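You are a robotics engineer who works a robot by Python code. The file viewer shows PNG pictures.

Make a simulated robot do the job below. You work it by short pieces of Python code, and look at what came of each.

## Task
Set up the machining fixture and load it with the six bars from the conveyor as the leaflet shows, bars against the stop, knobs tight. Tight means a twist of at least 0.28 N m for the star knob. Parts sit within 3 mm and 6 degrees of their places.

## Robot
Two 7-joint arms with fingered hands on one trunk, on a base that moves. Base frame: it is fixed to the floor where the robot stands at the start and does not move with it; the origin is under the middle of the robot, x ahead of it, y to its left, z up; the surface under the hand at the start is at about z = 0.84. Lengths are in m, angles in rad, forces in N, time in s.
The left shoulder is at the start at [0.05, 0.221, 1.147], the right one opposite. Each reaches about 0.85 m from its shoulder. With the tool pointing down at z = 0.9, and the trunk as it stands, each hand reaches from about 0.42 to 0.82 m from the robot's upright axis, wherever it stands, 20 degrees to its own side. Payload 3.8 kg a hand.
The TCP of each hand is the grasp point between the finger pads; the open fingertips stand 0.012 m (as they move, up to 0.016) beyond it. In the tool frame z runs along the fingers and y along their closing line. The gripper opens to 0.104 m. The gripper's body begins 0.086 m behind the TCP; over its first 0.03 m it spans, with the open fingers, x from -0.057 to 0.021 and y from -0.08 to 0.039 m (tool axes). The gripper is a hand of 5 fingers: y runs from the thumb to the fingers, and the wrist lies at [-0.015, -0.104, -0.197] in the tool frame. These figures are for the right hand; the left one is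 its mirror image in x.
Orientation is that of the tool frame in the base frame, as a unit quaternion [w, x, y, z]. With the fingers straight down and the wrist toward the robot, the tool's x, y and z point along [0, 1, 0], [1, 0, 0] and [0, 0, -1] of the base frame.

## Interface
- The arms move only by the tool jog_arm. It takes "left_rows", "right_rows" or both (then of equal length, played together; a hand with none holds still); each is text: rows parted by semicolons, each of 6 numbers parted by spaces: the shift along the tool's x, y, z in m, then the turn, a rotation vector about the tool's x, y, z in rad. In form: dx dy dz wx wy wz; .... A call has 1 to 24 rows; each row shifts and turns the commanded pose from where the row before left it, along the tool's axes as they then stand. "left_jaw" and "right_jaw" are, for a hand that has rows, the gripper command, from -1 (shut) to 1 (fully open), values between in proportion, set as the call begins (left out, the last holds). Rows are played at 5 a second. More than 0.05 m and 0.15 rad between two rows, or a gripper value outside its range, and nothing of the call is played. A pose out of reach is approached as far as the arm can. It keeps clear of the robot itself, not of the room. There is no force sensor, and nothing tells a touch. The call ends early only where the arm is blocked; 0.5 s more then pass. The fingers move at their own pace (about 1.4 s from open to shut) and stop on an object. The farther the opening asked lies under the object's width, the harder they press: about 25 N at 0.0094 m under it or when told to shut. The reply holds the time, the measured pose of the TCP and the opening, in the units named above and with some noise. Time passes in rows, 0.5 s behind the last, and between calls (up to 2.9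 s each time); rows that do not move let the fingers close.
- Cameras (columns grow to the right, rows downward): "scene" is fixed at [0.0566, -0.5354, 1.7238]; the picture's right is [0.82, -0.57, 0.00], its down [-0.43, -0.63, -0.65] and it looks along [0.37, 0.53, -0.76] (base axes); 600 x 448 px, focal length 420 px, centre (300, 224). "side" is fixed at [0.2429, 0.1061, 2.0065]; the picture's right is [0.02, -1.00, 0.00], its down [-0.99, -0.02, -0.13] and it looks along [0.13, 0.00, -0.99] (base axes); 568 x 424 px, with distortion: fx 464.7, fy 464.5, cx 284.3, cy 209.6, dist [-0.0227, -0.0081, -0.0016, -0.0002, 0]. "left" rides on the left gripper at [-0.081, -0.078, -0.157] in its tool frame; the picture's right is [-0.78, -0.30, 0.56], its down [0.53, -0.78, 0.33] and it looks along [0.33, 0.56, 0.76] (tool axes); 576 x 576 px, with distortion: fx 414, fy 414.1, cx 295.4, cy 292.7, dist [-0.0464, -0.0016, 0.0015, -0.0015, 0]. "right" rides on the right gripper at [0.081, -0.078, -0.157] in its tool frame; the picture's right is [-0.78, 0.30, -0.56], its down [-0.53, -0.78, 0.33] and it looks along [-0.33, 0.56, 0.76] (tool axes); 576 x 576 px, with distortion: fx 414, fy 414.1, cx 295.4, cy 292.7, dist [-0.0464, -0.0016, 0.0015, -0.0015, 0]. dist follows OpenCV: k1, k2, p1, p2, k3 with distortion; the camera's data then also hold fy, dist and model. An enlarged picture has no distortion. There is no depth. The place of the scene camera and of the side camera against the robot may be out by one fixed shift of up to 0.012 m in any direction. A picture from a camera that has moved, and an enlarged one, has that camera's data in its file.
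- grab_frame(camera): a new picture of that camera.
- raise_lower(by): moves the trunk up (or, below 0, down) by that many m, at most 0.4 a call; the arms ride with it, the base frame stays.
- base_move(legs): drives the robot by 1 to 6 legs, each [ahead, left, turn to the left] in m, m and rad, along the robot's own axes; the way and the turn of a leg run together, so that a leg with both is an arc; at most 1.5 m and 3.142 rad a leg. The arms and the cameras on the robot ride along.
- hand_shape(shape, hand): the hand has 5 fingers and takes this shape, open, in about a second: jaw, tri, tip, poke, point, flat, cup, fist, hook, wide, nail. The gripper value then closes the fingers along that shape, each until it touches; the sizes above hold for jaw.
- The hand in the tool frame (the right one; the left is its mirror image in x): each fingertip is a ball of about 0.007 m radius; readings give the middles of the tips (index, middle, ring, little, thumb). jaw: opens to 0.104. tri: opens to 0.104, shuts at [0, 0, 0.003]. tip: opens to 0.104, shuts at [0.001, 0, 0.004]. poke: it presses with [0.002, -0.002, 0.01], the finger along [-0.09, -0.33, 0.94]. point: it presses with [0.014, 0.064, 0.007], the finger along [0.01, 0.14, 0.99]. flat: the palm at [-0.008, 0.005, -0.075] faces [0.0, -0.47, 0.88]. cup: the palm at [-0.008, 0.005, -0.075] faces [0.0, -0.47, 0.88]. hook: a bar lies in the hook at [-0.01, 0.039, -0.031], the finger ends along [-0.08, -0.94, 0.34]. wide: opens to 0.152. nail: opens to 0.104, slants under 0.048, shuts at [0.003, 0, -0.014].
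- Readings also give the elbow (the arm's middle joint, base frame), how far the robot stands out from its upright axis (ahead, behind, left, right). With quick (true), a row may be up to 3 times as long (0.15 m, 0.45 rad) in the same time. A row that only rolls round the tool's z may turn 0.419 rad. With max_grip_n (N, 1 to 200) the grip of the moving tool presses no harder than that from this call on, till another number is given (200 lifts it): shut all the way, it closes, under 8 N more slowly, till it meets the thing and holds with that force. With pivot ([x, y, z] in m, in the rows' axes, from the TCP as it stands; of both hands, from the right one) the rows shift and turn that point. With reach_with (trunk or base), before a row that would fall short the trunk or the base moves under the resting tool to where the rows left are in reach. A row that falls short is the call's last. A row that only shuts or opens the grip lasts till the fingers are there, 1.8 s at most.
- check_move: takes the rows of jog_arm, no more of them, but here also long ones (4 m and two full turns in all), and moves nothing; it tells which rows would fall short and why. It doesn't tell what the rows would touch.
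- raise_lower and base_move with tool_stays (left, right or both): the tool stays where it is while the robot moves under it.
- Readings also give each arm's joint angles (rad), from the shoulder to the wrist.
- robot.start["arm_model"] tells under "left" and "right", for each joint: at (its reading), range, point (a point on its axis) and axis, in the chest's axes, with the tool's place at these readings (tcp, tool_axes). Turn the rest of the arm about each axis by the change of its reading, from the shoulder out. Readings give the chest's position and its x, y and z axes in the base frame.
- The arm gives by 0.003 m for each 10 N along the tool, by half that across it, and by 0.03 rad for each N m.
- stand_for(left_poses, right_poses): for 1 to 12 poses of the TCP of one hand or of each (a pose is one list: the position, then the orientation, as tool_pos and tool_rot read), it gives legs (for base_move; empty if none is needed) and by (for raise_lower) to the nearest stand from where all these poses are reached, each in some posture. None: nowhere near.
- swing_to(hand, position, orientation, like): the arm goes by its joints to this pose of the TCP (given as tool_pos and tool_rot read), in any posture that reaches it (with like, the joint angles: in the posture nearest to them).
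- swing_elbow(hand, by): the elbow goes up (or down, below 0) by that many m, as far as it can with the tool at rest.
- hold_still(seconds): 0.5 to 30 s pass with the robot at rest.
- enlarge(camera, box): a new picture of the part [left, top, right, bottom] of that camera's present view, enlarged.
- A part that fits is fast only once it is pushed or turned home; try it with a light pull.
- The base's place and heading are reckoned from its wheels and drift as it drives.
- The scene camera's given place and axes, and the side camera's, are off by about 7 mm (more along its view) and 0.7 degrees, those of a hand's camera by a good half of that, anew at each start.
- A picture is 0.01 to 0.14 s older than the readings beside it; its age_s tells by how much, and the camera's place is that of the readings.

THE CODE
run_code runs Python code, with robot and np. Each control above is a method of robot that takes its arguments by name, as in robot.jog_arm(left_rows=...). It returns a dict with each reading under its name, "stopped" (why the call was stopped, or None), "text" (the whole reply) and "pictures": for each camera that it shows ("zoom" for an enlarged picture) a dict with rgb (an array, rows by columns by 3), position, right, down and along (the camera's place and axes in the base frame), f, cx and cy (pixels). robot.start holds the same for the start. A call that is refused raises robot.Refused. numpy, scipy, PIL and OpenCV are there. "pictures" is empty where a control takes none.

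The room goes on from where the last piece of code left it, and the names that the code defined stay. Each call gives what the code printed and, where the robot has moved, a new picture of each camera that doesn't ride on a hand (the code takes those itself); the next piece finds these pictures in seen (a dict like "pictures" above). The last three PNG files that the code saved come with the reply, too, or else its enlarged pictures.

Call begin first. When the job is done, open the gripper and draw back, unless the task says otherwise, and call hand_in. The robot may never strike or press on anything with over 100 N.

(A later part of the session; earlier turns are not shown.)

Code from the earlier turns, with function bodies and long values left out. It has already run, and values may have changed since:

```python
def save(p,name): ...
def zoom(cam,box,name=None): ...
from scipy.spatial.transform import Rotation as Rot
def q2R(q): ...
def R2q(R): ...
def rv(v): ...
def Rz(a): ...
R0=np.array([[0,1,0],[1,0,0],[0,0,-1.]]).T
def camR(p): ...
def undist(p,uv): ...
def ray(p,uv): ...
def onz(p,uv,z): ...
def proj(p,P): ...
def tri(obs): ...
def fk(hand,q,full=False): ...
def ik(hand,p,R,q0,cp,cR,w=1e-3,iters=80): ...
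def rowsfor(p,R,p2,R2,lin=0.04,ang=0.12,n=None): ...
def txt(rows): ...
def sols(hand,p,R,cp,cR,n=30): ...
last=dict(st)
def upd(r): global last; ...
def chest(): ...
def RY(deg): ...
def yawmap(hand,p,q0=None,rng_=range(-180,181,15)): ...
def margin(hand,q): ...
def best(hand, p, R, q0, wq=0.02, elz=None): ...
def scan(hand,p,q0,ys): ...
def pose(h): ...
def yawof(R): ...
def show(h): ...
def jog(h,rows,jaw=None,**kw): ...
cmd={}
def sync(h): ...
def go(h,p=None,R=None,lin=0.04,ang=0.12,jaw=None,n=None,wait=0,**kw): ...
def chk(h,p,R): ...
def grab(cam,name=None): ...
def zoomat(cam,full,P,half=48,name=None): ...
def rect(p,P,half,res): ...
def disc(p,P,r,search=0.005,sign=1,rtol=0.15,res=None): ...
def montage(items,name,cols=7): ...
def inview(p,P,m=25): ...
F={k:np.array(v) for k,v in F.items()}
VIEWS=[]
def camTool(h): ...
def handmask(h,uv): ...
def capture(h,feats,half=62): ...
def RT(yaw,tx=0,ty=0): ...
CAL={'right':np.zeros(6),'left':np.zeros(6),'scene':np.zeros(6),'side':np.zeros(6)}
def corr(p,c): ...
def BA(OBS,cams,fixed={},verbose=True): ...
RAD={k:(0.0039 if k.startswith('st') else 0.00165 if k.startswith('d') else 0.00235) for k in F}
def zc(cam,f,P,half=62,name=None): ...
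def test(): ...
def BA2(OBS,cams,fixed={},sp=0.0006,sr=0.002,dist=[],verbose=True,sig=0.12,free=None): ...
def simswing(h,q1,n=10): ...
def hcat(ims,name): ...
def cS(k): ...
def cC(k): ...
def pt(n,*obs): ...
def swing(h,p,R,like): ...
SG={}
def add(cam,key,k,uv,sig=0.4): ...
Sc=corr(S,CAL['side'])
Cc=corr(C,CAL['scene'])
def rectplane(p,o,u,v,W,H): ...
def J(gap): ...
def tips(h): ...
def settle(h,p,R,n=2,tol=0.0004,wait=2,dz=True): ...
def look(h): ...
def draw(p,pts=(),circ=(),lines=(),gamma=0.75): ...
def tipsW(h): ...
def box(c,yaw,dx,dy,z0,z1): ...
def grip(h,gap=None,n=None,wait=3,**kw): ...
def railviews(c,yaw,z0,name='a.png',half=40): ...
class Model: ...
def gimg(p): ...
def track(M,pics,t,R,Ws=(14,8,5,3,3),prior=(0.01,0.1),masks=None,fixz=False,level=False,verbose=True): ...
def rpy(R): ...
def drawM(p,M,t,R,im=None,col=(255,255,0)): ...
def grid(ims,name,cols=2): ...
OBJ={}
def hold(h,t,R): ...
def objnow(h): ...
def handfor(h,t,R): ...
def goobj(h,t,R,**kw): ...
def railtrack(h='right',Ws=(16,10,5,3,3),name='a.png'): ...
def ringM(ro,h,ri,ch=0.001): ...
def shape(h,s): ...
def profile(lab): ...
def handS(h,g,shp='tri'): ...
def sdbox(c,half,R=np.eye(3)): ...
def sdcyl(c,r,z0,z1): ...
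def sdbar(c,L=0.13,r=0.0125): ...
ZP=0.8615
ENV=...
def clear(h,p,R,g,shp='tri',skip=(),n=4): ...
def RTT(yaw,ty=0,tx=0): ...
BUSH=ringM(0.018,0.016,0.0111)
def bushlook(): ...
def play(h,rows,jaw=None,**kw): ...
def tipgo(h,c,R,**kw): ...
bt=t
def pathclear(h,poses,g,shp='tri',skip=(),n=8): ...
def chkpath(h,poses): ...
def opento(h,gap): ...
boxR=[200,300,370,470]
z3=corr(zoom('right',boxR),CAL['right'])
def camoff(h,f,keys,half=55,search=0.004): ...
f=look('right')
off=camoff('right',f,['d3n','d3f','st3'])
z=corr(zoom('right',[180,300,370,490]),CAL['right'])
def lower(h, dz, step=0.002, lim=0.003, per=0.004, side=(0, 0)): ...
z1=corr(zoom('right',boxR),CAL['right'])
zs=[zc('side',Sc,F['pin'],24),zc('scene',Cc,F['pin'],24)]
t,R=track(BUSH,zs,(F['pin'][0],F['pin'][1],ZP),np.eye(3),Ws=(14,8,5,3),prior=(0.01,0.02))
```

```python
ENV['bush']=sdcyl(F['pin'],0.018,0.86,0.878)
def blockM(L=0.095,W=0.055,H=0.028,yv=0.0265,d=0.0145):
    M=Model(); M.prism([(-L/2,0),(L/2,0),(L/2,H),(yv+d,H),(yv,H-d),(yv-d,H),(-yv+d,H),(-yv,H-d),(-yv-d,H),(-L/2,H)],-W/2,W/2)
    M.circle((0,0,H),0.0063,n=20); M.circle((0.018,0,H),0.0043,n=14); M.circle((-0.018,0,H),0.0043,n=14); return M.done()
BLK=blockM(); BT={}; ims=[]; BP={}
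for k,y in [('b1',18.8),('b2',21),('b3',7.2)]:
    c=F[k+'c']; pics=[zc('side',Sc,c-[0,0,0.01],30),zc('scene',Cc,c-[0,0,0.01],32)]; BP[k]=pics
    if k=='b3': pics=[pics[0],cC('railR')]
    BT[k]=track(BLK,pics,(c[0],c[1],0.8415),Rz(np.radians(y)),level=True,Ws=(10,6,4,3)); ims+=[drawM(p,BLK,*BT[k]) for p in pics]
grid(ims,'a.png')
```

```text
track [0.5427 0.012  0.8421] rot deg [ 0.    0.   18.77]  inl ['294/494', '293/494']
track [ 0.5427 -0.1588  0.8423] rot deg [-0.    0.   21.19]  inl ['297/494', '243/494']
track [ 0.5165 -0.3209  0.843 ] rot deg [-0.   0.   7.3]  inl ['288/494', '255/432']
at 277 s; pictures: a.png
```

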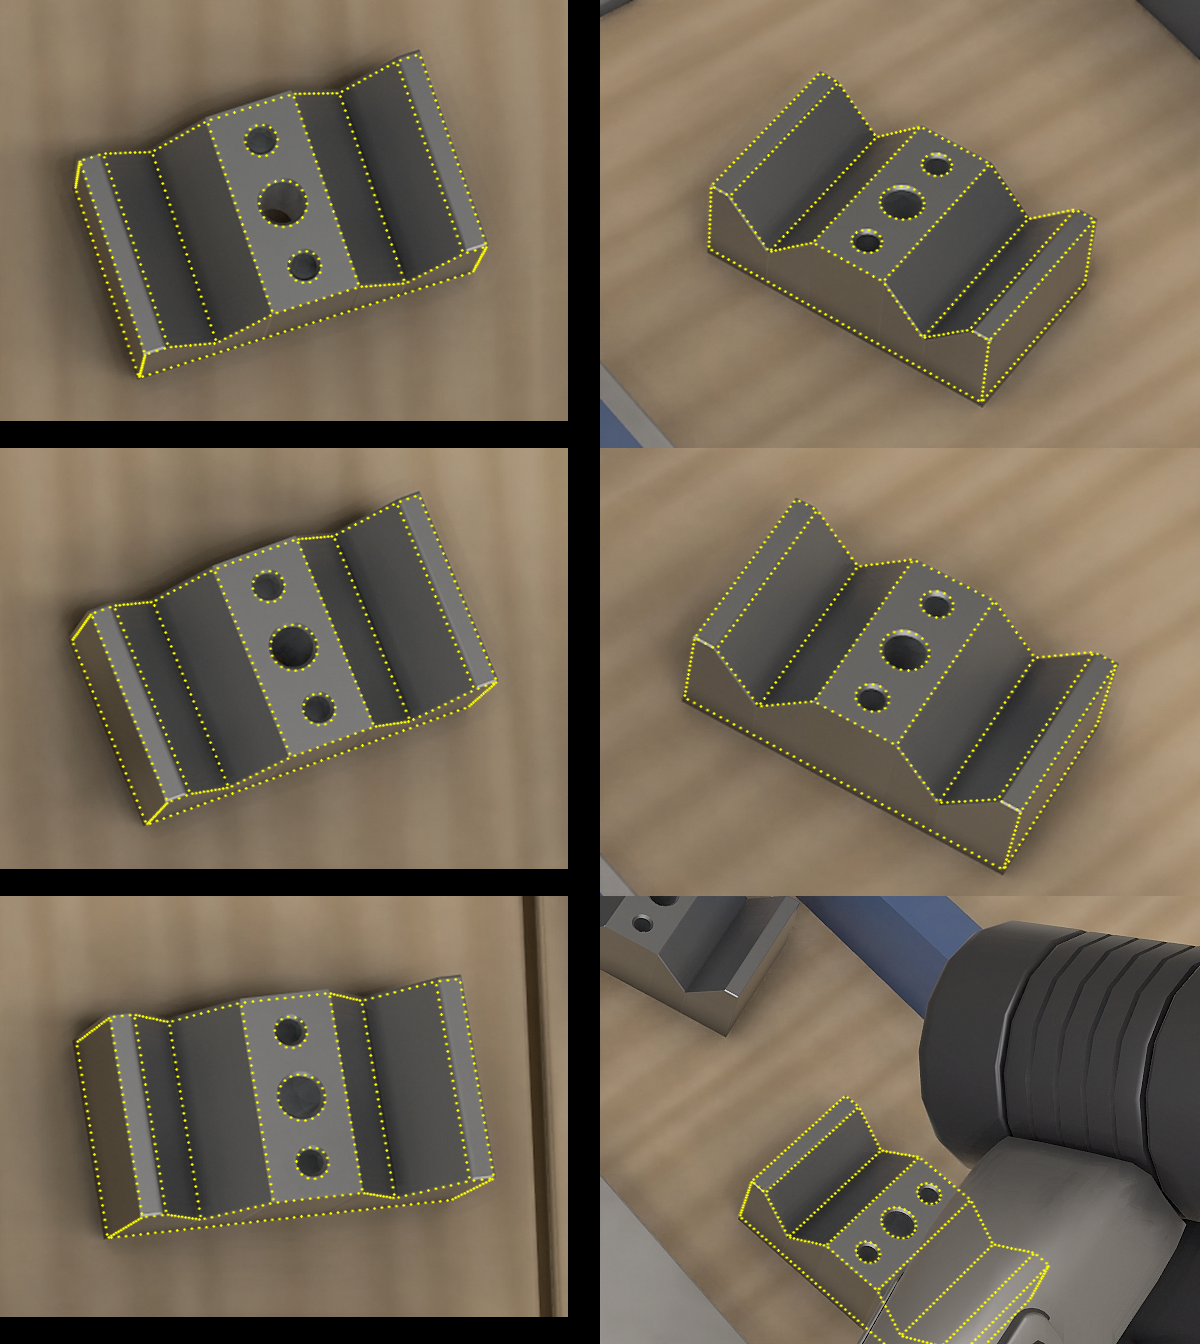

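```python
import io,contextlib
def score(M,pics,t,R,**kw):
    b=io.StringIO()
    with contextlib.redirect_stdout(b): t,R=track(M,pics,t,R,**kw)
    s=b.getvalue(); n=sum(int(x.split('/')[0]) for x in s.split('inl')[1].strip(" []\n").replace("'",'').split(', ')); return n,t,R
par=dict(L=0.095,W=0.055,H=0.028,yv=0.0265,d=0.0145)
for it in range(2):
  for key,vals in [('W',[0.055,0.056,0.057]),('H',[0.028,0.029,0.03]),('L',[0.094,0.095,0.096]),('yv',[0.026,0.0265,0.027]),('d',[0.014,0.0145,0.015,0.0155])]:
    sc=[score(blockM(**{**par,key:v}),BP['b1']+[],*BT['b1'],level=True,Ws=(4,3))[0] for v in vals]; par[key]=vals[int(np.argmax(sc))]
    if it: print(key,vals,sc)
BLK=blockM(**par); print(par)
for k in ['b1','b2','b3']: BT[k]=track(BLK,BP[k] if k!='b3' else [BP[k][0],cC('railR')],*BT[k],level=True,Ws=(4,3))
ST=[np.array([(F['d%df'%i][0]+F['d%dn'%i][0])/2,(F['d%df'%i][1]+F['d%dn'%i][1])/2,ZP]) for i in (1,2,3)]; print(ST)
for k,s in zip(['b1','b2','b3'],ST):
    t,R=BT[k]; Rg=R@R0; pg=t+[0,0,0.019]
    print(k,clear('right',pg,Rg,0.072,skip=(k,'table')),chk('right',pg,Rg))
    print('   place',clear('right',s+[0,0,0.019],R0,0.066,skip=('plate','table')),chkpath('right',[(s+[0.08,0,0.115],R0),(s+[0,0,0.115],R0),(s+[0,0,0.019],R0)]))
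```

```text
W [0.055, 0.056, 0.057] [667, 856, 648]
H [0.028, 0.029, 0.03] [856, 876, 935]
L [0.094, 0.095, 0.096] [802, 886, 935]
yv [0.026, 0.0265, 0.027] [603, 673, 935]
d [0.014, 0.0145, 0.015, 0.0155] [610, 755, 935, 710]
{'L': 0.096, 'W': 0.056, 'H': 0.03, 'yv': 0.027, 'd': 0.015}
track [0.5433 0.0123 0.8398] rot deg [ 0.    0.   18.99]  inl ['463/509', '472/509']
track [ 0.5433 -0.1586  0.84  ] rot deg [-0.    0.   21.18]  inl ['463/509', '399/509']
track [ 0.5172 -0.3211  0.8404] rot deg [-0.    0.    7.36]  inl ['466/509', '283/440']
[array([ 0.3279, -0.0316,  0.8615]), array([ 0.3278, -0.1516,  0.8615]), array([ 0.3277, -0.2716,  0.8615])]
b1 [(47.8, 'plate'), (61.4, 'lbox'), (73.5, 'rail'), (75.7, 'leaflet')] every row is in reach
   place [(1.1, 'rail'), (13.5, 'st1'), (61.6, 'st2'), (130.3, 'conv')] every row is in reach
b2 [(48.5, 'plate'), (67.7, 'lbox'), (74.1, 'rail'), (75.3, 'b3')] every row is in reach
   place [(1.3, 'rail'), (13.3, 'st2'), (61.5, 'st3'), (100.6, 'st1')] right hand would fall short: row 23, 24 (row 23: joint 3, 5 at its end (1 is at the shoulder); short by 0.013 m and 0.0 rad; another posture of the arm reaches the last pose; with reach_with the robot looks for a place from which the rows are in reach)
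b3 [(20.5, 'plate'), (45.2, 'rail'), (89.8, 'b2'), (97.0, 'st3')] every row is in reach
   place [(1.4, 'rail'), (13.4, 'st3'), (47.0, 'bush'), (99.2, 'b3')] every row is in reach
at 277 s; pictures: scene, side
```

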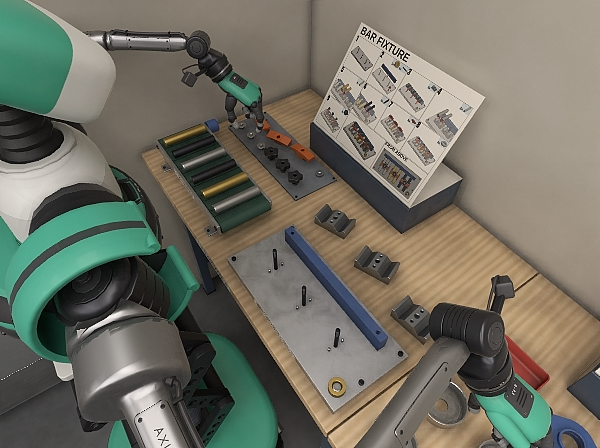

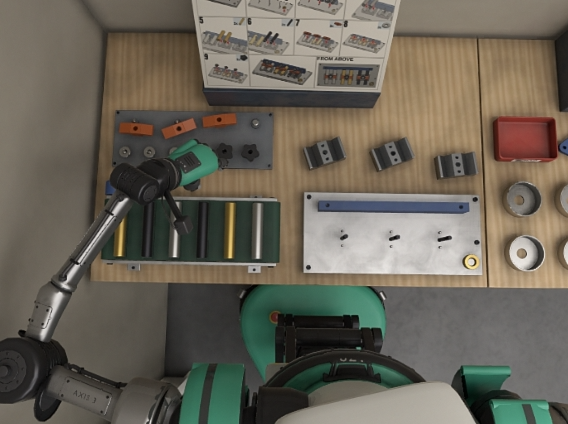

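```python
r=upd(robot.raise_lower(by=0.04)); sync('left'); sync('right'); print(last['chest position'],last['trunk travel left (down, up)']); show('right'); show('left')
pm=np.array([0.48,-0.30,1.12]); Rm=RY(25); print(chk('right',pm,Rm))
go('right',pm,Rm,wait=1); show('right')
q0=np.array(last['right_joint angles']); q1=q0.copy(); q1[4]+=np.pi; q1[5]*=-1; q1[6]+=np.pi
q,e,el=best('right',pm,Rm,q1); print(q,e); simswing('right',q)
```

```text
[-0.0269, 0.0006, 1.3423] [-0.415, 0.041]
right [ 0.381  -0.56    1.1197] yaw -70.19 tilt 0.19 -0.43 gap 0.0481 q [ 0.86  1.72 -0.99  1.93 -2.17  1.37 -1.57] t 278.0
left [0.4396 0.2708 1.0889] yaw -50.38 tilt 0.15 -0.07 gap 0.0464 q [ 0.66  1.31 -0.72  1.93  1.62 -1.   -0.43] t 278.0
every row is in reach
right [ 0.4788 -0.2994  1.1198] yaw 24.81 tilt -0.35 0.09 gap 0.0481 q [ 1.06  1.36 -1.08  1.93 -1.76  0.95 -3.  ] t 281.5
[ 1.0561  1.3519 -1.0793  1.9169  1.3886 -0.9488  0.1238] 6.62434963438453e-07
  tcp [ 0.477 -0.299  1.12 ] wrist [ 0.389 -0.355  1.318] elbow [ 0.093 -0.501  1.315] cam [ 0.372 -0.257  1.277]
  tcp [ 0.479 -0.217  1.168] wrist [ 0.389 -0.356  1.318] elbow [ 0.093 -0.501  1.315] cam [ 0.4   -0.251  1.34 ]
  tcp [ 0.496 -0.174  1.242] wrist [ 0.389 -0.356  1.318] elbow [ 0.093 -0.501  1.315] cam [ 0.436 -0.288  1.387]
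  tcp [ 0.529 -0.181  1.314] wrist [ 0.39  -0.356  1.318] elbow [ 0.094 -0.501  1.315] cam [ 0.468 -0.348  1.39 ]
  tcp [ 0.569 -0.227  1.354] wrist [ 0.39  -0.356  1.318] elbow [ 0.094 -0.5    1.314] cam [ 0.483 -0.4    1.349]
  tcp [ 0.601 -0.288  1.346] wrist [ 0.39  -0.357  1.318] elbow [ 0.094 -0.5    1.314] cam [ 0.472 -0.417  1.284]
  tcp [ 0.613 -0.339  1.296] wrist [ 0.391 -0.357  1.318] elbow [ 0.094 -0.5    1.314] cam [ 0.44  -0.393  1.229]
  tcp [ 0.594 -0.358  1.223] wrist [ 0.391 -0.357  1.317] elbow [ 0.094 -0.5    1.314] cam [ 0.402 -0.343  1.212]
  tcp [ 0.546 -0.342  1.157] wrist [ 0.391 -0.358  1.317] elbow [ 0.094 -0.5    1.314] cam [ 0.377 -0.292  1.234]
  tcp [ 0.48 -0.3   1.12] wrist [ 0.392 -0.358  1.317] elbow [ 0.095 -0.5    1.314] cam [ 0.375 -0.26   1.277]
at 281 s; pictures: scene, side
```

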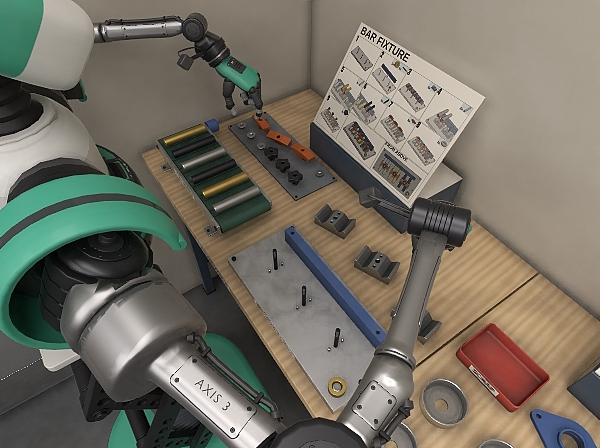

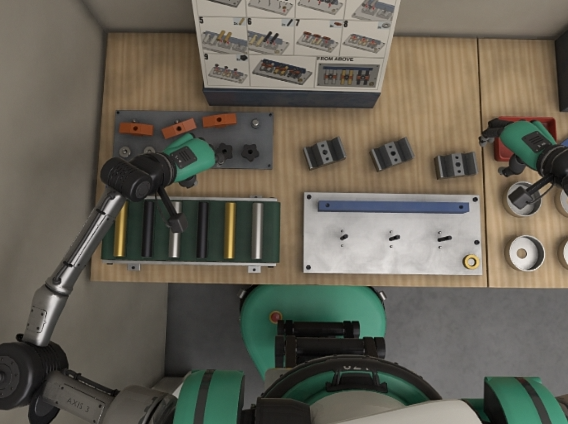

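```python
try:
    r=swing('right',pm,Rm,q)
except robot.Refused as e: print('refused',e)
for k,s in zip(['b1','b2','b3'],ST):
    t,R=BT[k]; Rg=R@R0; pg=t+[0,0,0.02]
    print(k,chkpath('right',[(pg+[0,0,0.1],Rg),(pg,Rg),(pg+[0,0,0.13],Rg),(s+[0,0,0.112],R0),(s+[0,0,0.019],R0)]))
```

```text
right [ 0.4793 -0.2987  1.1211] yaw 24.81 tilt -0.16 -0.03 gap 0.0481 q [ 1.02  1.35 -1.04  1.92  1.37 -0.96  0.13] t 286.4
b1 every row is in reach
b2 every row is in reach
b3 every row is in reach
at 286 s; pictures: scene, side
```

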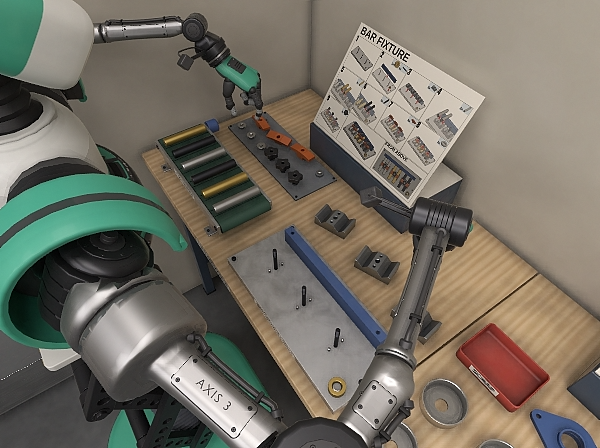

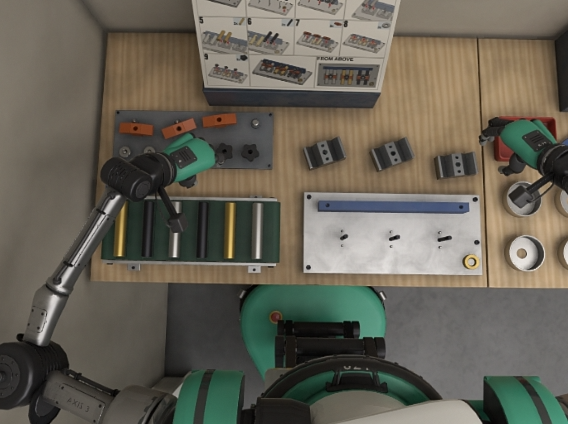

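```python
def fingermask(h,p,g,shp='tri'):
    # True where the hand does not hide the picture (from my sphere model)
    ph,Rh=pose(h); Sx=handS(h,g,shp)[:-10]; P=ph+Sx[:,:3]@Rh.T; d=(P-p['position'])@p['along']; ok=d>0.02
    uv0=proj(p,P[ok]); rr=(Sx[ok,3]+0.002)*p['f']/d[ok]
    return lambda uv:(np.linalg.norm(uv[:,None]-uv0[None],axis=2)>rr).all(1)
def handtrack(h,M,t,R,half=150,Ws=(12,8,5,3),prior=(0.003,0.05),zoff=0.015,**kw):
    f=look(h); z=zc(h,f,t+R@[0,0,zoff],half)
    t,R=track(M,[z],t,R,Ws=Ws,prior=prior,masks=[fingermask(h,z,last[h+'_finger_gap'],last[h+'_shape'])],**kw); return t,R,z,f
def holdm(h,t,R):
    # in-hand pose against the measured hand pose (for things seen by the hand camera)
    p,Rh=pose(h); OBJ[h]=(Rh.T@(t-p),Rh.T@R)
def objm(h):
    p,Rh=pose(h); a,B=OBJ[h]; return p+Rh@a,Rh@B
def pickblock(k):
    t0,R_=BT[k]; Rg=R_@R0; pg=np.array([t0[0],t0[1],0.860])
    go('right',pg+[0,0,0.14],Rg,jaw=J(0.074),max_grip_n=200); go('right',pg+[0,0,0.03],Rg,lin=0.025,wait=3); settle('right',pg+[0,0,0.03],Rg,n=1)
    t,R,z,f=handtrack('right',BLK,t0,R_,level=True,fixz=True); d=t-t0; d[2]=0; print('seen off',d)
    assert np.linalg.norm(d)<0.004
    go('right',cmd['right'][0]-[0,0,0.03]+0.7*d,lin=0.008,wait=3); settle('right',pg+0.7*d,Rg,n=1); show('right')
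    grip('right',n=20,wait=3); t,R,z1,f=handtrack('right',BLK,t,R,level=True,fixz=True); holdm('right',t,R); print(OBJ['right'][0],rpy(OBJ['right'][1]@R0.T.T)); i1=drawM(z1,BLK,t,R); zl=pose('right')[0][2]-cmd['right'][0][2]
    go('right',cmd['right'][0]+[0,0,0.008],lin=0.003,wait=3); print('sag',pose('right')[0][2]-cmd['right'][0][2]-zl); tips('right')
    t,R,z2,f=handtrack('right',BLK,*objm('right')); holdm('right',t,R); print(OBJ['right'][0]); i2=drawM(z2,BLK,t,R)
    upd(robot.hold_still(seconds=4)); tips('right')
    t,R,z3,f=handtrack('right',BLK,*objm('right')); holdm('right',t,R); print(OBJ['right'][0]); hcat([i1,i2,drawM(z3,BLK,t,R)],'a.png')
pickblock('b1')
```

```text
track [0.5444 0.0116 0.8398] rot deg [ 0.    0.   19.05]  inl ['379/421']
seen off [ 0.0011 -0.0006  0.    ]
right [0.5462 0.0117 0.8599] yaw 18.96 tilt 0.03 -0.16 gap 0.0753 q [ 0.87  0.24 -1.36  1.12  0.48 -0.78  0.81] t 293.3
right tri gap 0.0475 [[0.0089, 0.0311, 0.0039], [-0.0088, 0.0306, 0.0043], [-0.0247, -0.0053, -0.0641], [-0.0363, -0.007, -0.0683], [0.0, -0.034, 0.0033]]
track [0.5442 0.011  0.8398] rot deg [ 0.    0.   19.03]  inl ['267/309']
[ 0.0002 -0.0024  0.0197] [ 0.1598  0.0267 -0.0646]
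sag -0.0032000000000002027
right tri gap 0.0464 [[0.0089, 0.0311, 0.0039], [-0.0088, 0.0306, 0.0043], [-0.0246, -0.004, -0.0659], [-0.0373, -0.0056, -0.0709], [0.0, -0.034, 0.0033]]
track [0.5443 0.0109 0.843 ] rot deg [-1.72 -0.39 18.78]  inl ['268/311']
[-0.0006 -0.0012  0.0213]
right tri gap 0.045 [[0.0089, 0.0311, 0.0039], [-0.0085, 0.0309, 0.0037], [-0.0246, -0.004, -0.0659], [-0.0373, -0.0056, -0.0709], [0.0, -0.034, 0.0033]]
track [0.5442 0.0117 0.843 ] rot deg [-1.09 -0.34 18.9 ]  inl ['275/314']
[ 0.0016 -0.0017  0.021 ]
at 301 s; pictures: scene, side, a.png
```

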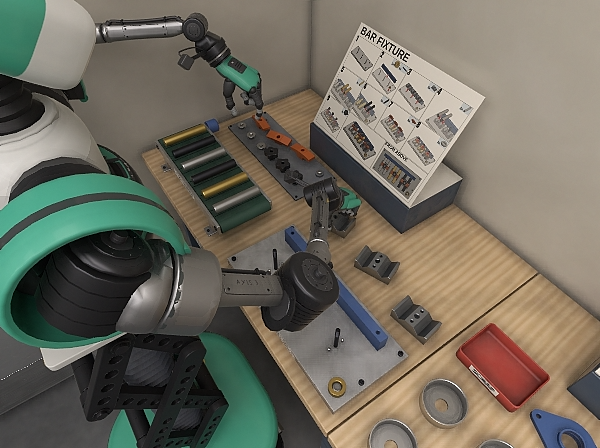

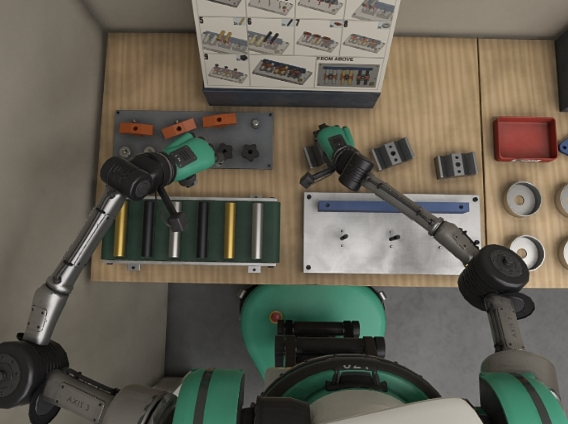

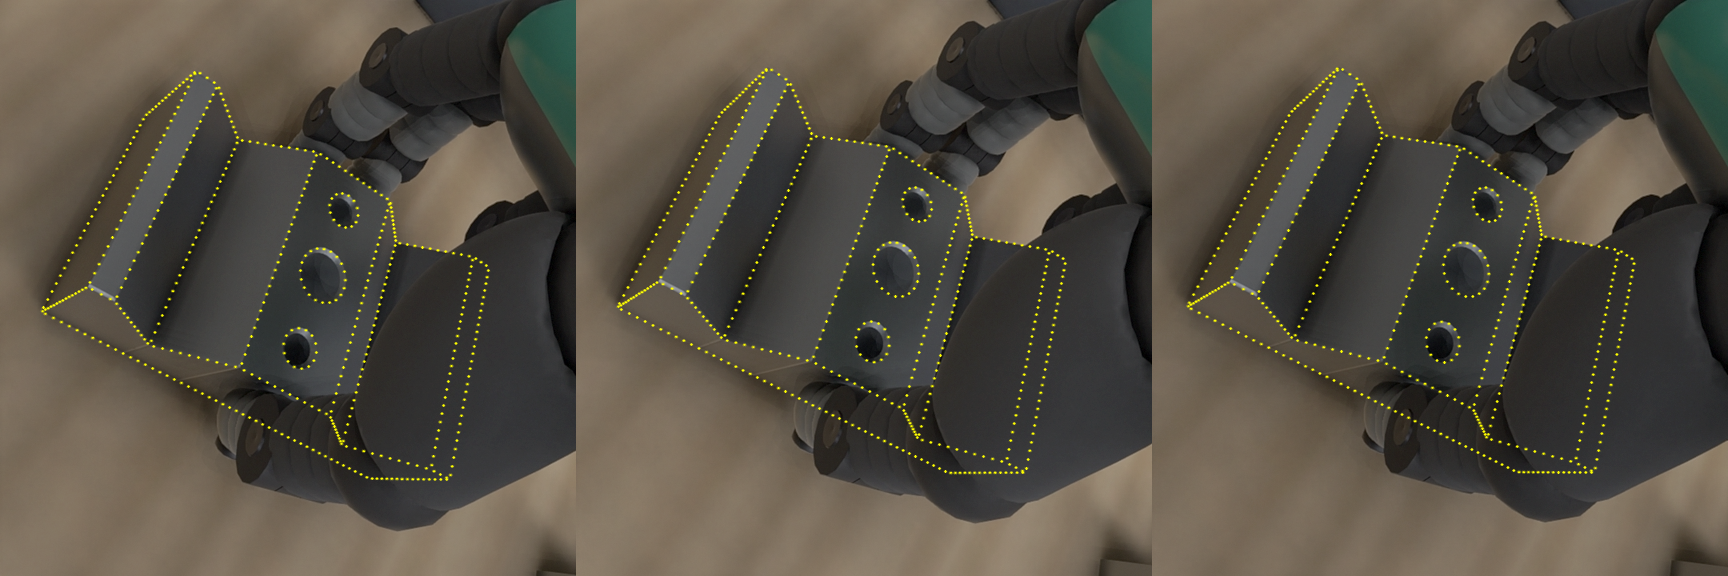

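```python
CT={}
for h in ('left','right'):
    Ts=[]; Rs=[]
    for V in VIEWS:
        if V['h']==h:
            p,R=V['pose']; Ts.append(R.T@(V['f']['position']-p)); Rs.append(R.T@camR(V['f']))
    Ts=np.array(Ts); t_=np.median(Ts,0); R_=Rot.from_matrix(np.array(Rs)).mean().as_matrix(); print(h,t_,Ts.std(0))
    CT[h]=(t_+R_@CAL[h][:3],R_@rv(CAL[h][3:]))
def toolfrom(h,p):
    R=camR(p)@CT[h][1].T; return p['position']-R@CT[h][0],R
def inhand(h,M,box,Ws=(12,8,5,3),prior=(0.003,0.05),**kw):
    z=corr(zoom(h,box),CAL[h]); p,Rh=toolfrom(h,z); a,B=OBJ[h]
    t,R=track(M,[z],p+Rh@a,Rh@B,Ws=Ws,prior=prior,masks=[fingermask(h,z,last[h+'_finger_gap'],last[h+'_shape'])],**kw)
    OBJ[h]=(Rh.T@(t-p),Rh.T@R); print('   in hand',np.round(OBJ[h][0]*1e3,2),np.round(np.degrees(Rot.from_matrix(OBJ[h][1]@B.T).as_rotvec()),2),'gap',last[h+'_finger_gap']); return t,R,z
boxB=[110,230,420,540]
t,R,z1=inhand('right',BLK,boxB)
upd(robot.hold_still(seconds=8)); t,R,z2=inhand('right',BLK,boxB); tips('right')
hcat([draw(z1),draw(z2),np.clip(4*abs(z1['rgb'].astype(int)-z2['rgb']),0,255)],'a.png')
```

```text
left [-0.0818 -0.0787 -0.1583] [0.0009 0.0012 0.0007]
right [ 0.0811 -0.0778 -0.157 ] [0.0008 0.0009 0.001 ]
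track [0.5442 0.0116 0.843 ] rot deg [-1.11 -0.33 18.89]  inl ['272/314']
   in hand [ 0.46 -1.18 20.55] [-0.1  -0.13 -0.07] gap 0.045
track [0.5444 0.0116 0.8432] rot deg [-0.4  -0.04 19.15]  inl ['285/313']
   in hand [ 0.38 -1.04 20.36] [ 0.04  0.77 -0.26] gap 0.0454
right tri gap 0.0454 [[0.0089, 0.0311, 0.0039], [-0.0091, 0.0304, 0.0039], [-0.0246, -0.004, -0.0659], [-0.0373, -0.0056, -0.0709], [0.0, -0.034, 0.0033]]
at 309 s; pictures: scene, side, a.png
```

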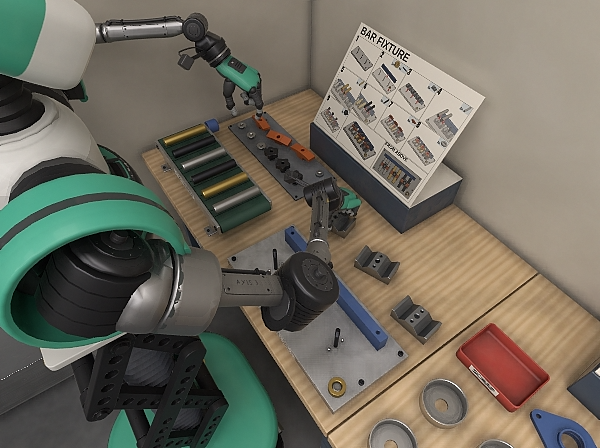

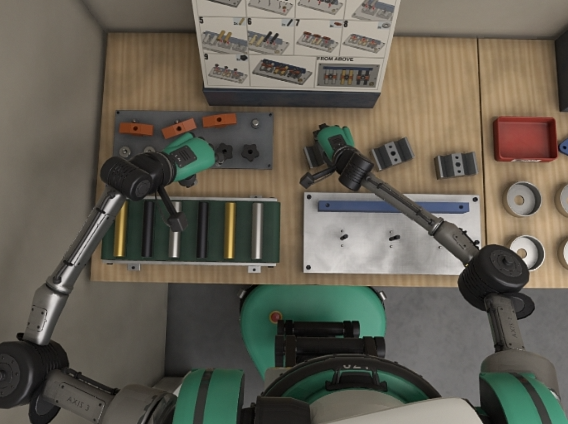

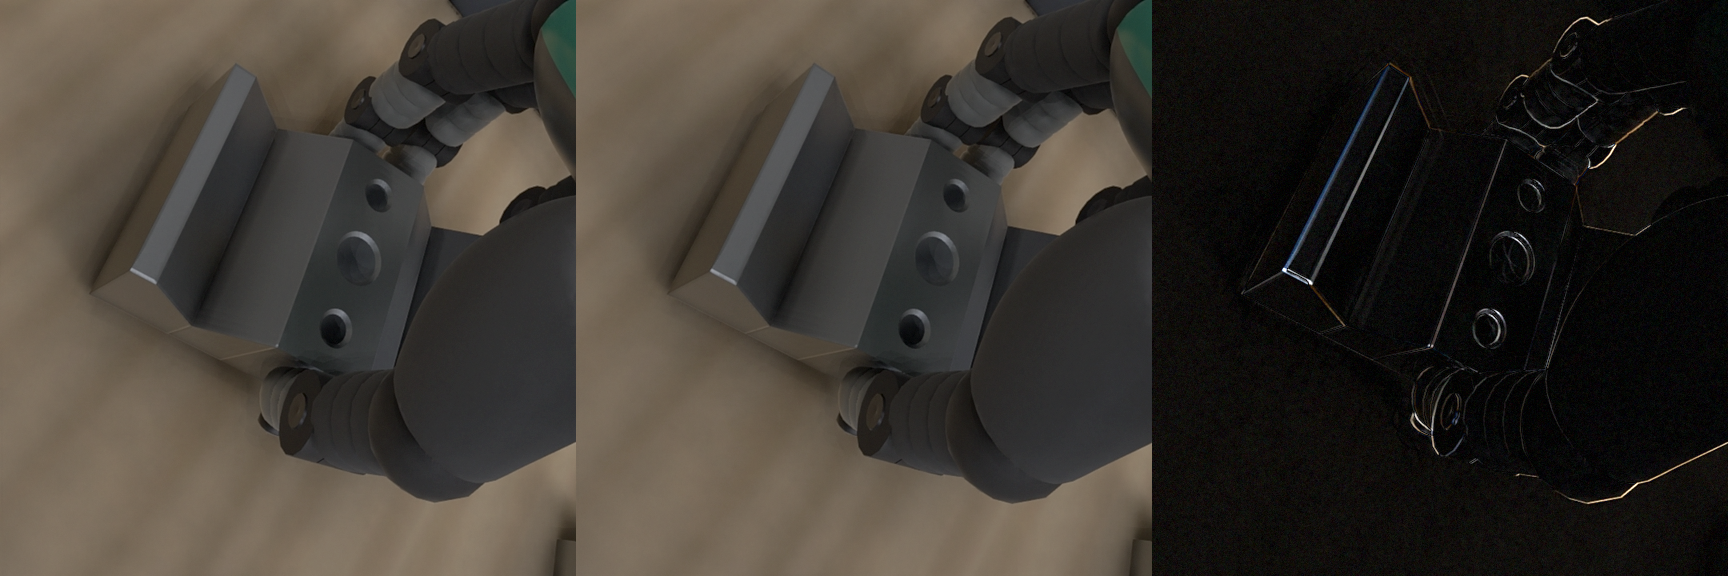

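```python
def carry(h,t,R,g0=None,**kw):
    r=goobj(h,t,R,**kw)
    if g0 is not None and last[h+'_finger_gap']<g0-0.008: raise RuntimeError('lost the grip? gap %s'%last[h+'_finger_gap'])
    return r
t,R=objnow('right'); I3=Rz(np.radians(-0.05))
carry('right',[t[0],t[1],0.925],R,0.046,lin=0.012)
carry('right',[0.44,ST[0][1],0.958],I3,0.046,lin=0.015,ang=0.05)
carry('right',[ST[0][0],ST[0][1],0.956],I3,0.046,lin=0.015,wait=5); show('right')
def blocklook(i,name='a.png',fixed=True):
    t,R,z=inhand('right',BLK,boxB); f=look('right')
    off=camoff('right',f,['d%df'%(i+1),'d%dn'%(i+1)])
    ims=[drawM(f,BLK,t,R,draw(f,circ=[(F['st%d'%(i+1)],0.004),(ST[i],0.005)])),drawM(z,BLK,t,R)]
    if off is not None: t=t-off
    print('hand cam: err mm',np.round((t-ST[i])*1e3,2),np.round(rpy(R),2))
    t2=R2=None
    if fixed:
        pics=[zc('side',Sc,t+[0,0,0.015],30),zc('scene',Cc,t+[0,0,0.015],34)]
        t2,R2=track(BLK,pics,t,R,Ws=(10,6,4,3),prior=(0.002,0.01)); print('fixed cams: err mm',np.round((t2-ST[i])*1e3,2))
        ims+=[drawM(p,BLK,t2,R2) for p in pics]
    grid(ims,name); return t,R,t2,R2
t,R,t2,R2=blocklook(0)
```

```text
Traceback (most recent call last):
  File "code74", line 8, in <module>
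    carry('right',[0.44,ST[0][1],0.958],I3,0.046,lin=0.015,ang=0.05)
    ~~~~~^^^^^^^^^^^^^^^^^^^^^^^^^^^^^^^^^^^^^^^^^^^^^^^^^^^^^^^^^^^
  File "code74", line 4, in carry
    if g0 is not None and last[h+'_finger_gap']<g0-0.008: raise RuntimeError('lost the grip? gap %s'%last[h+'_finger_gap'])
                                                          ^^^^^^^^^^^^^^^^^^^^^^^^^^^^^^^^^^^^^^^^^^^^^^^^^^^^^^^^^^^^^^^^^
RuntimeError: lost the grip? gap 0.0
at 313 s; pictures: scene, side
```

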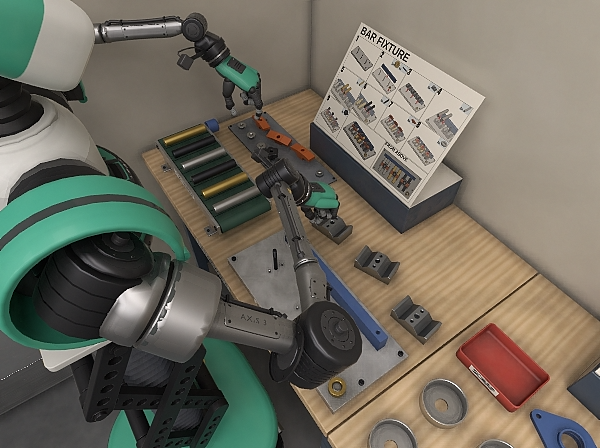

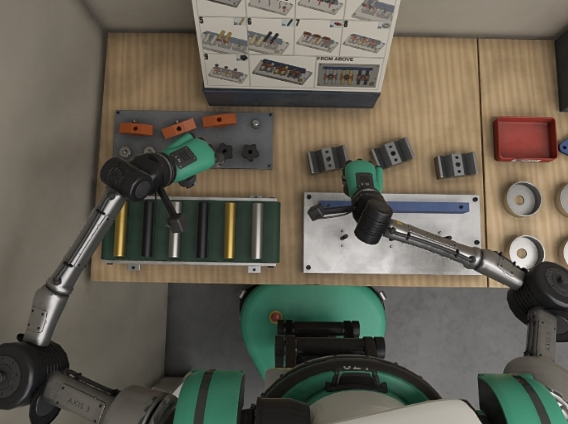

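```python
opento('right',0.074)
go('right',(0.42,-0.22,1.06),RY(20),wait=1)
c=np.array([0.53,0.005,0.86]); pics=[zc('side',Sc,c,36),zc('scene',Cc,c,36)]
BT['b1']=track(BLK,pics[:1],(0.531,0.006,0.84),Rz(np.radians(12)),level=True,fixz=True,Ws=(30,20,10,6,4,3))
grid([drawM(p,BLK,*BT['b1']) for p in pics],'a.png')
```

```text
right tri gap 0.0742 [[0.0079, 0.0438, 0.0038], [-0.009, 0.0443, 0.004], [-0.0253, -0.0074, -0.0551], [-0.0358, -0.0081, -0.0616], [0.0001, -0.0455, 0.003]]
track [0.5266 0.0038 0.84  ] rot deg [ 0.    0.   11.99]  inl ['454/509']
at 316 s; pictures: scene, side, a.png
```

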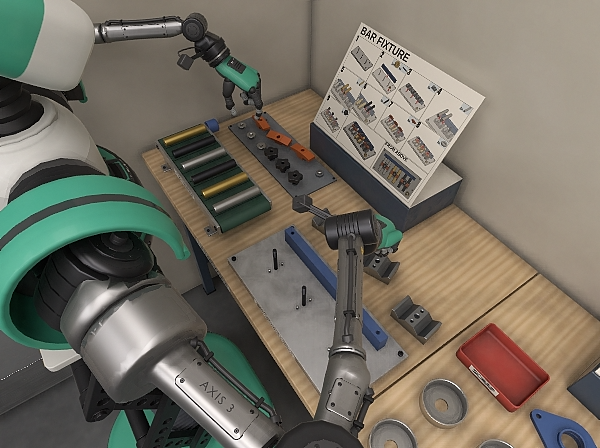

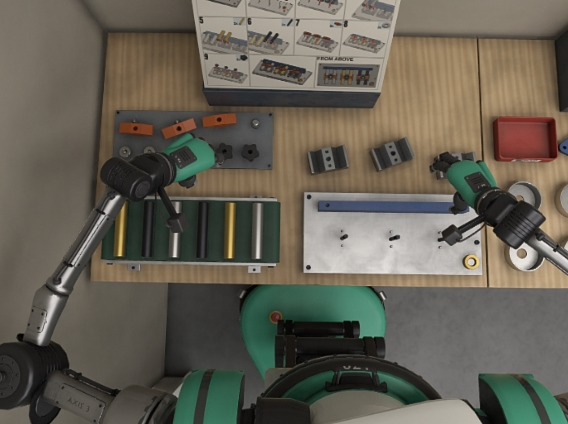

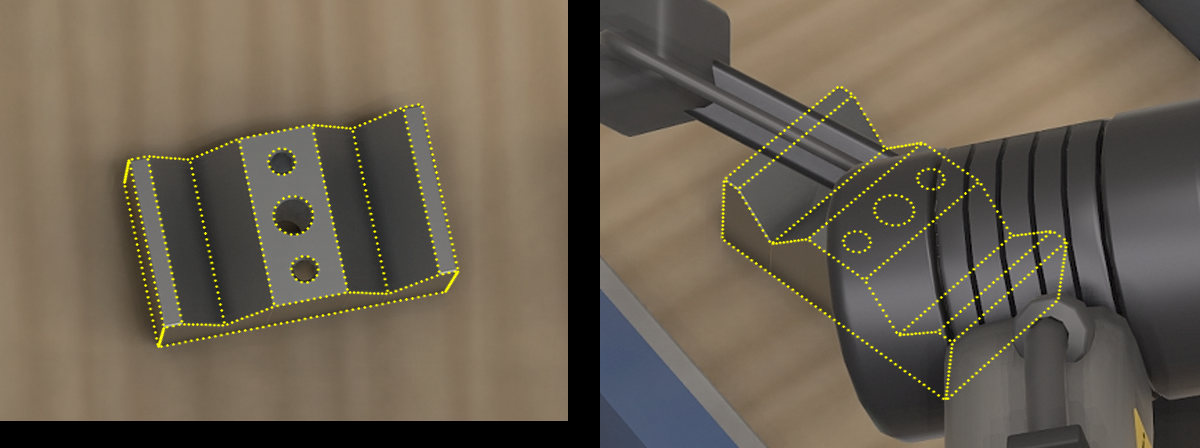

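```python
def approach(k,zt=0.8555,gap=0.074):
    t0,R_=BT[k]; Rg=R_@R0; pg=np.array([t0[0],t0[1],zt])
    if np.linalg.norm((cmd['right'][0]-pg)[:2])>0.02: go('right',pg+[0,0,0.14],Rg,jaw=J(gap),max_grip_n=200)
    go('right',pg+[0,0,0.035],Rg,lin=0.025,wait=3,jaw=J(gap),max_grip_n=200); settle('right',pg+[0,0,0.035],Rg,n=1)
    t,R,z,f=handtrack('right',BLK,t0,R_,level=True,fixz=True); d=t-t0; d[2]=0; print('seen off',d)
    assert np.linalg.norm(d)<0.004
    go('right',cmd['right'][0]-[0,0,0.035]+0.7*d,lin=0.008,wait=3); settle('right',pg+0.7*d,Rg,n=1); show('right'); return t,R
t,R=approach('b1')
grip('right',n=200,wait=4); holdm('right',t,R); t,R,z0=inhand('right',BLK,boxB,level=True,fixz=True)
go('right',cmd['right'][0]+[0,0,0.008],lin=0.003,wait=2); t,R,z1=inhand('right',BLK,boxB); tips('right')
p0=cmd['right'][0].copy()
def cyc(d,lin,n=2):
    for i in range(n): go('right',p0+d,lin=lin); go('right',p0,lin=lin)
    play('right',[np.zeros(6)]); print(d,lin); r=inhand('right',BLK,boxB,verbose=False); tips('right'); return r[2]
z2=cyc(np.array([0,0,0.012]),0.004)
z3=cyc(np.array([0,0,0.012]),0.012)
hcat([draw(z0),draw(z2),draw(z3)],'a.png')
```

```text
track [0.5279 0.0046 0.84  ] rot deg [ 0.   0.  11.9]  inl ['361/412']
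seen off [0.0013 0.0008 0.    ]
right [0.525  0.0051 0.8556] yaw 11.86 tilt -0.31 -0.19 gap 0.0742 q [ 0.83  0.28 -1.36  1.22  0.33 -0.89  1.01] t 322.9
right tri gap 0.0459 [[0.0092, 0.0332, 0.0036], [-0.0091, 0.0331, 0.0041], [-0.0244, -0.0065, -0.0645], [-0.0364, -0.0056, -0.0689], [0.0002, -0.0316, 0.0032]]
track [0.5283 0.0032 0.8392] rot deg [-0.03  0.09 12.03]  inl ['254/308']
   in hand [-0.93  1.13 15.31] [-0.    0.   -0.16] gap 0.0459
track [0.5263 0.0033 0.8429] rot deg [ 0.11  0.31 11.66]  inl ['276/304']
   in hand [-0.48  0.4  15.34] [-0.01  0.11  0.34] gap 0.045
right tri gap 0.045 [[0.0092, 0.0332, 0.0036], [-0.0091, 0.0331, 0.0041], [-0.0247, -0.004, -0.0661], [-0.0365, -0.0063, -0.0708], [0.0002, -0.0316, 0.0032]]
[0.    0.    0.012] 0.004
   in hand [-0.61  0.35 15.54] [-0.13  0.04 -0.35] gap 0.0444
right tri gap 0.0444 [[0.0091, 0.0314, 0.0036], [-0.0091, 0.0331, 0.0041], [-0.0247, -0.004, -0.0661], [-0.0365, -0.0063, -0.0708], [0.0002, -0.0316, 0.0032]]
[0.    0.    0.012] 0.012
   in hand [-0.63  0.38 15.75] [-0.07 -0.01 -0.  ] gap 0.0444
right tri gap 0.0444 [[0.0091, 0.0314, 0.0036], [-0.0091, 0.0331, 0.0041], [-0.0247, -0.004, -0.0661], [-0.0365, -0.0063, -0.0708], [0.0002, -0.0316, 0.0032]]
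at 336 s; pictures: scene, side, a.png
```

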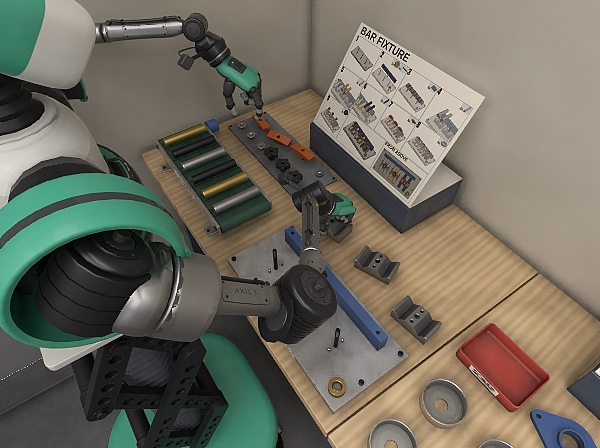

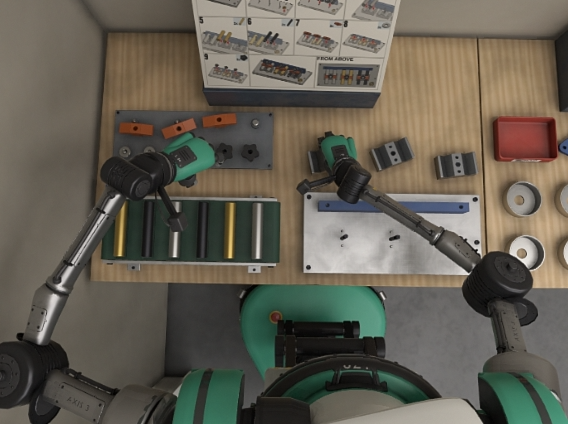

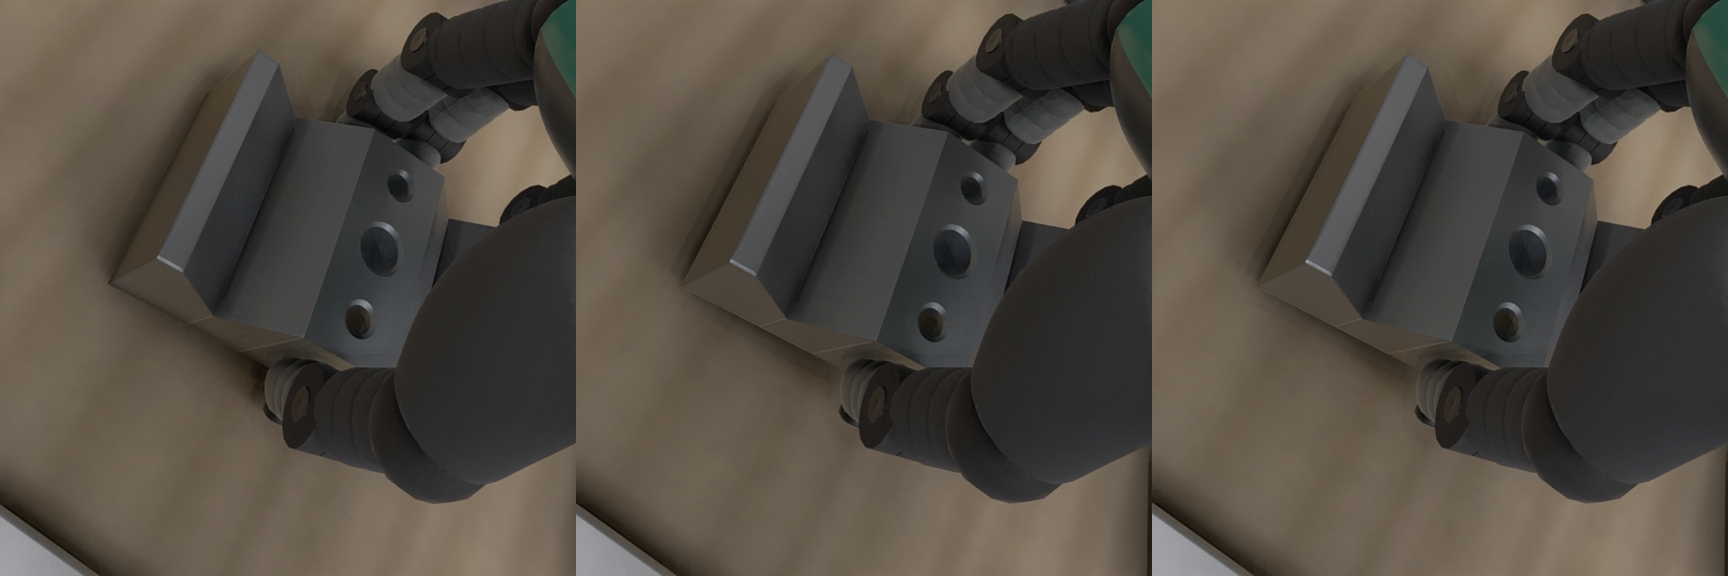

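```python
p0=p0+[0,0,0.003]; go('right',p0)
z1=cyc(np.array([0.04,0,0]),0.015)
z2=cyc(np.array([0,0.035,0]),0.015)
R_=cmd['right'][1].copy()
for i in range(2): go('right',p0,Rz(-0.2)@R_,ang=0.05); go('right',p0,R_,ang=0.05)
t,R,z3=inhand('right',BLK,boxB,verbose=False); tips('right')
hcat([draw(z1),draw(z2),draw(z3)],'a.png')
```

```text
[0.04 0.   0.  ] 0.015
   in hand [-0.66  0.36 16.17] [-0.06  0.04 -0.2 ] gap 0.0443
right tri gap 0.0443 [[0.0091, 0.0314, 0.0036], [-0.0091, 0.0331, 0.0041], [-0.0247, -0.004, -0.0661], [-0.0365, -0.0063, -0.0708], [0.0002, -0.0316, 0.0032]]
[0.    0.035 0.   ] 0.015
   in hand [-0.75  0.39 16.39] [-0.06 -0.11 -0.16] gap 0.0441
right tri gap 0.0441 [[0.0091, 0.0314, 0.0036], [-0.0091, 0.0331, 0.0041], [-0.0247, -0.004, -0.0661], [-0.0365, -0.0063, -0.0708], [0.0002, -0.0316, 0.0032]]
   in hand [-0.03 -0.18 16.9 ] [-0.42  0.77  0.19] gap 0.0434
right tri gap 0.0434 [[0.0094, 0.0323, 0.0035], [-0.0086, 0.0319, 0.0043], [-0.0247, -0.004, -0.0661], [-0.0365, -0.0063, -0.0708], [-0.0007, -0.0331, 0.003]]
at 350 s; pictures: scene, side, a.png
```

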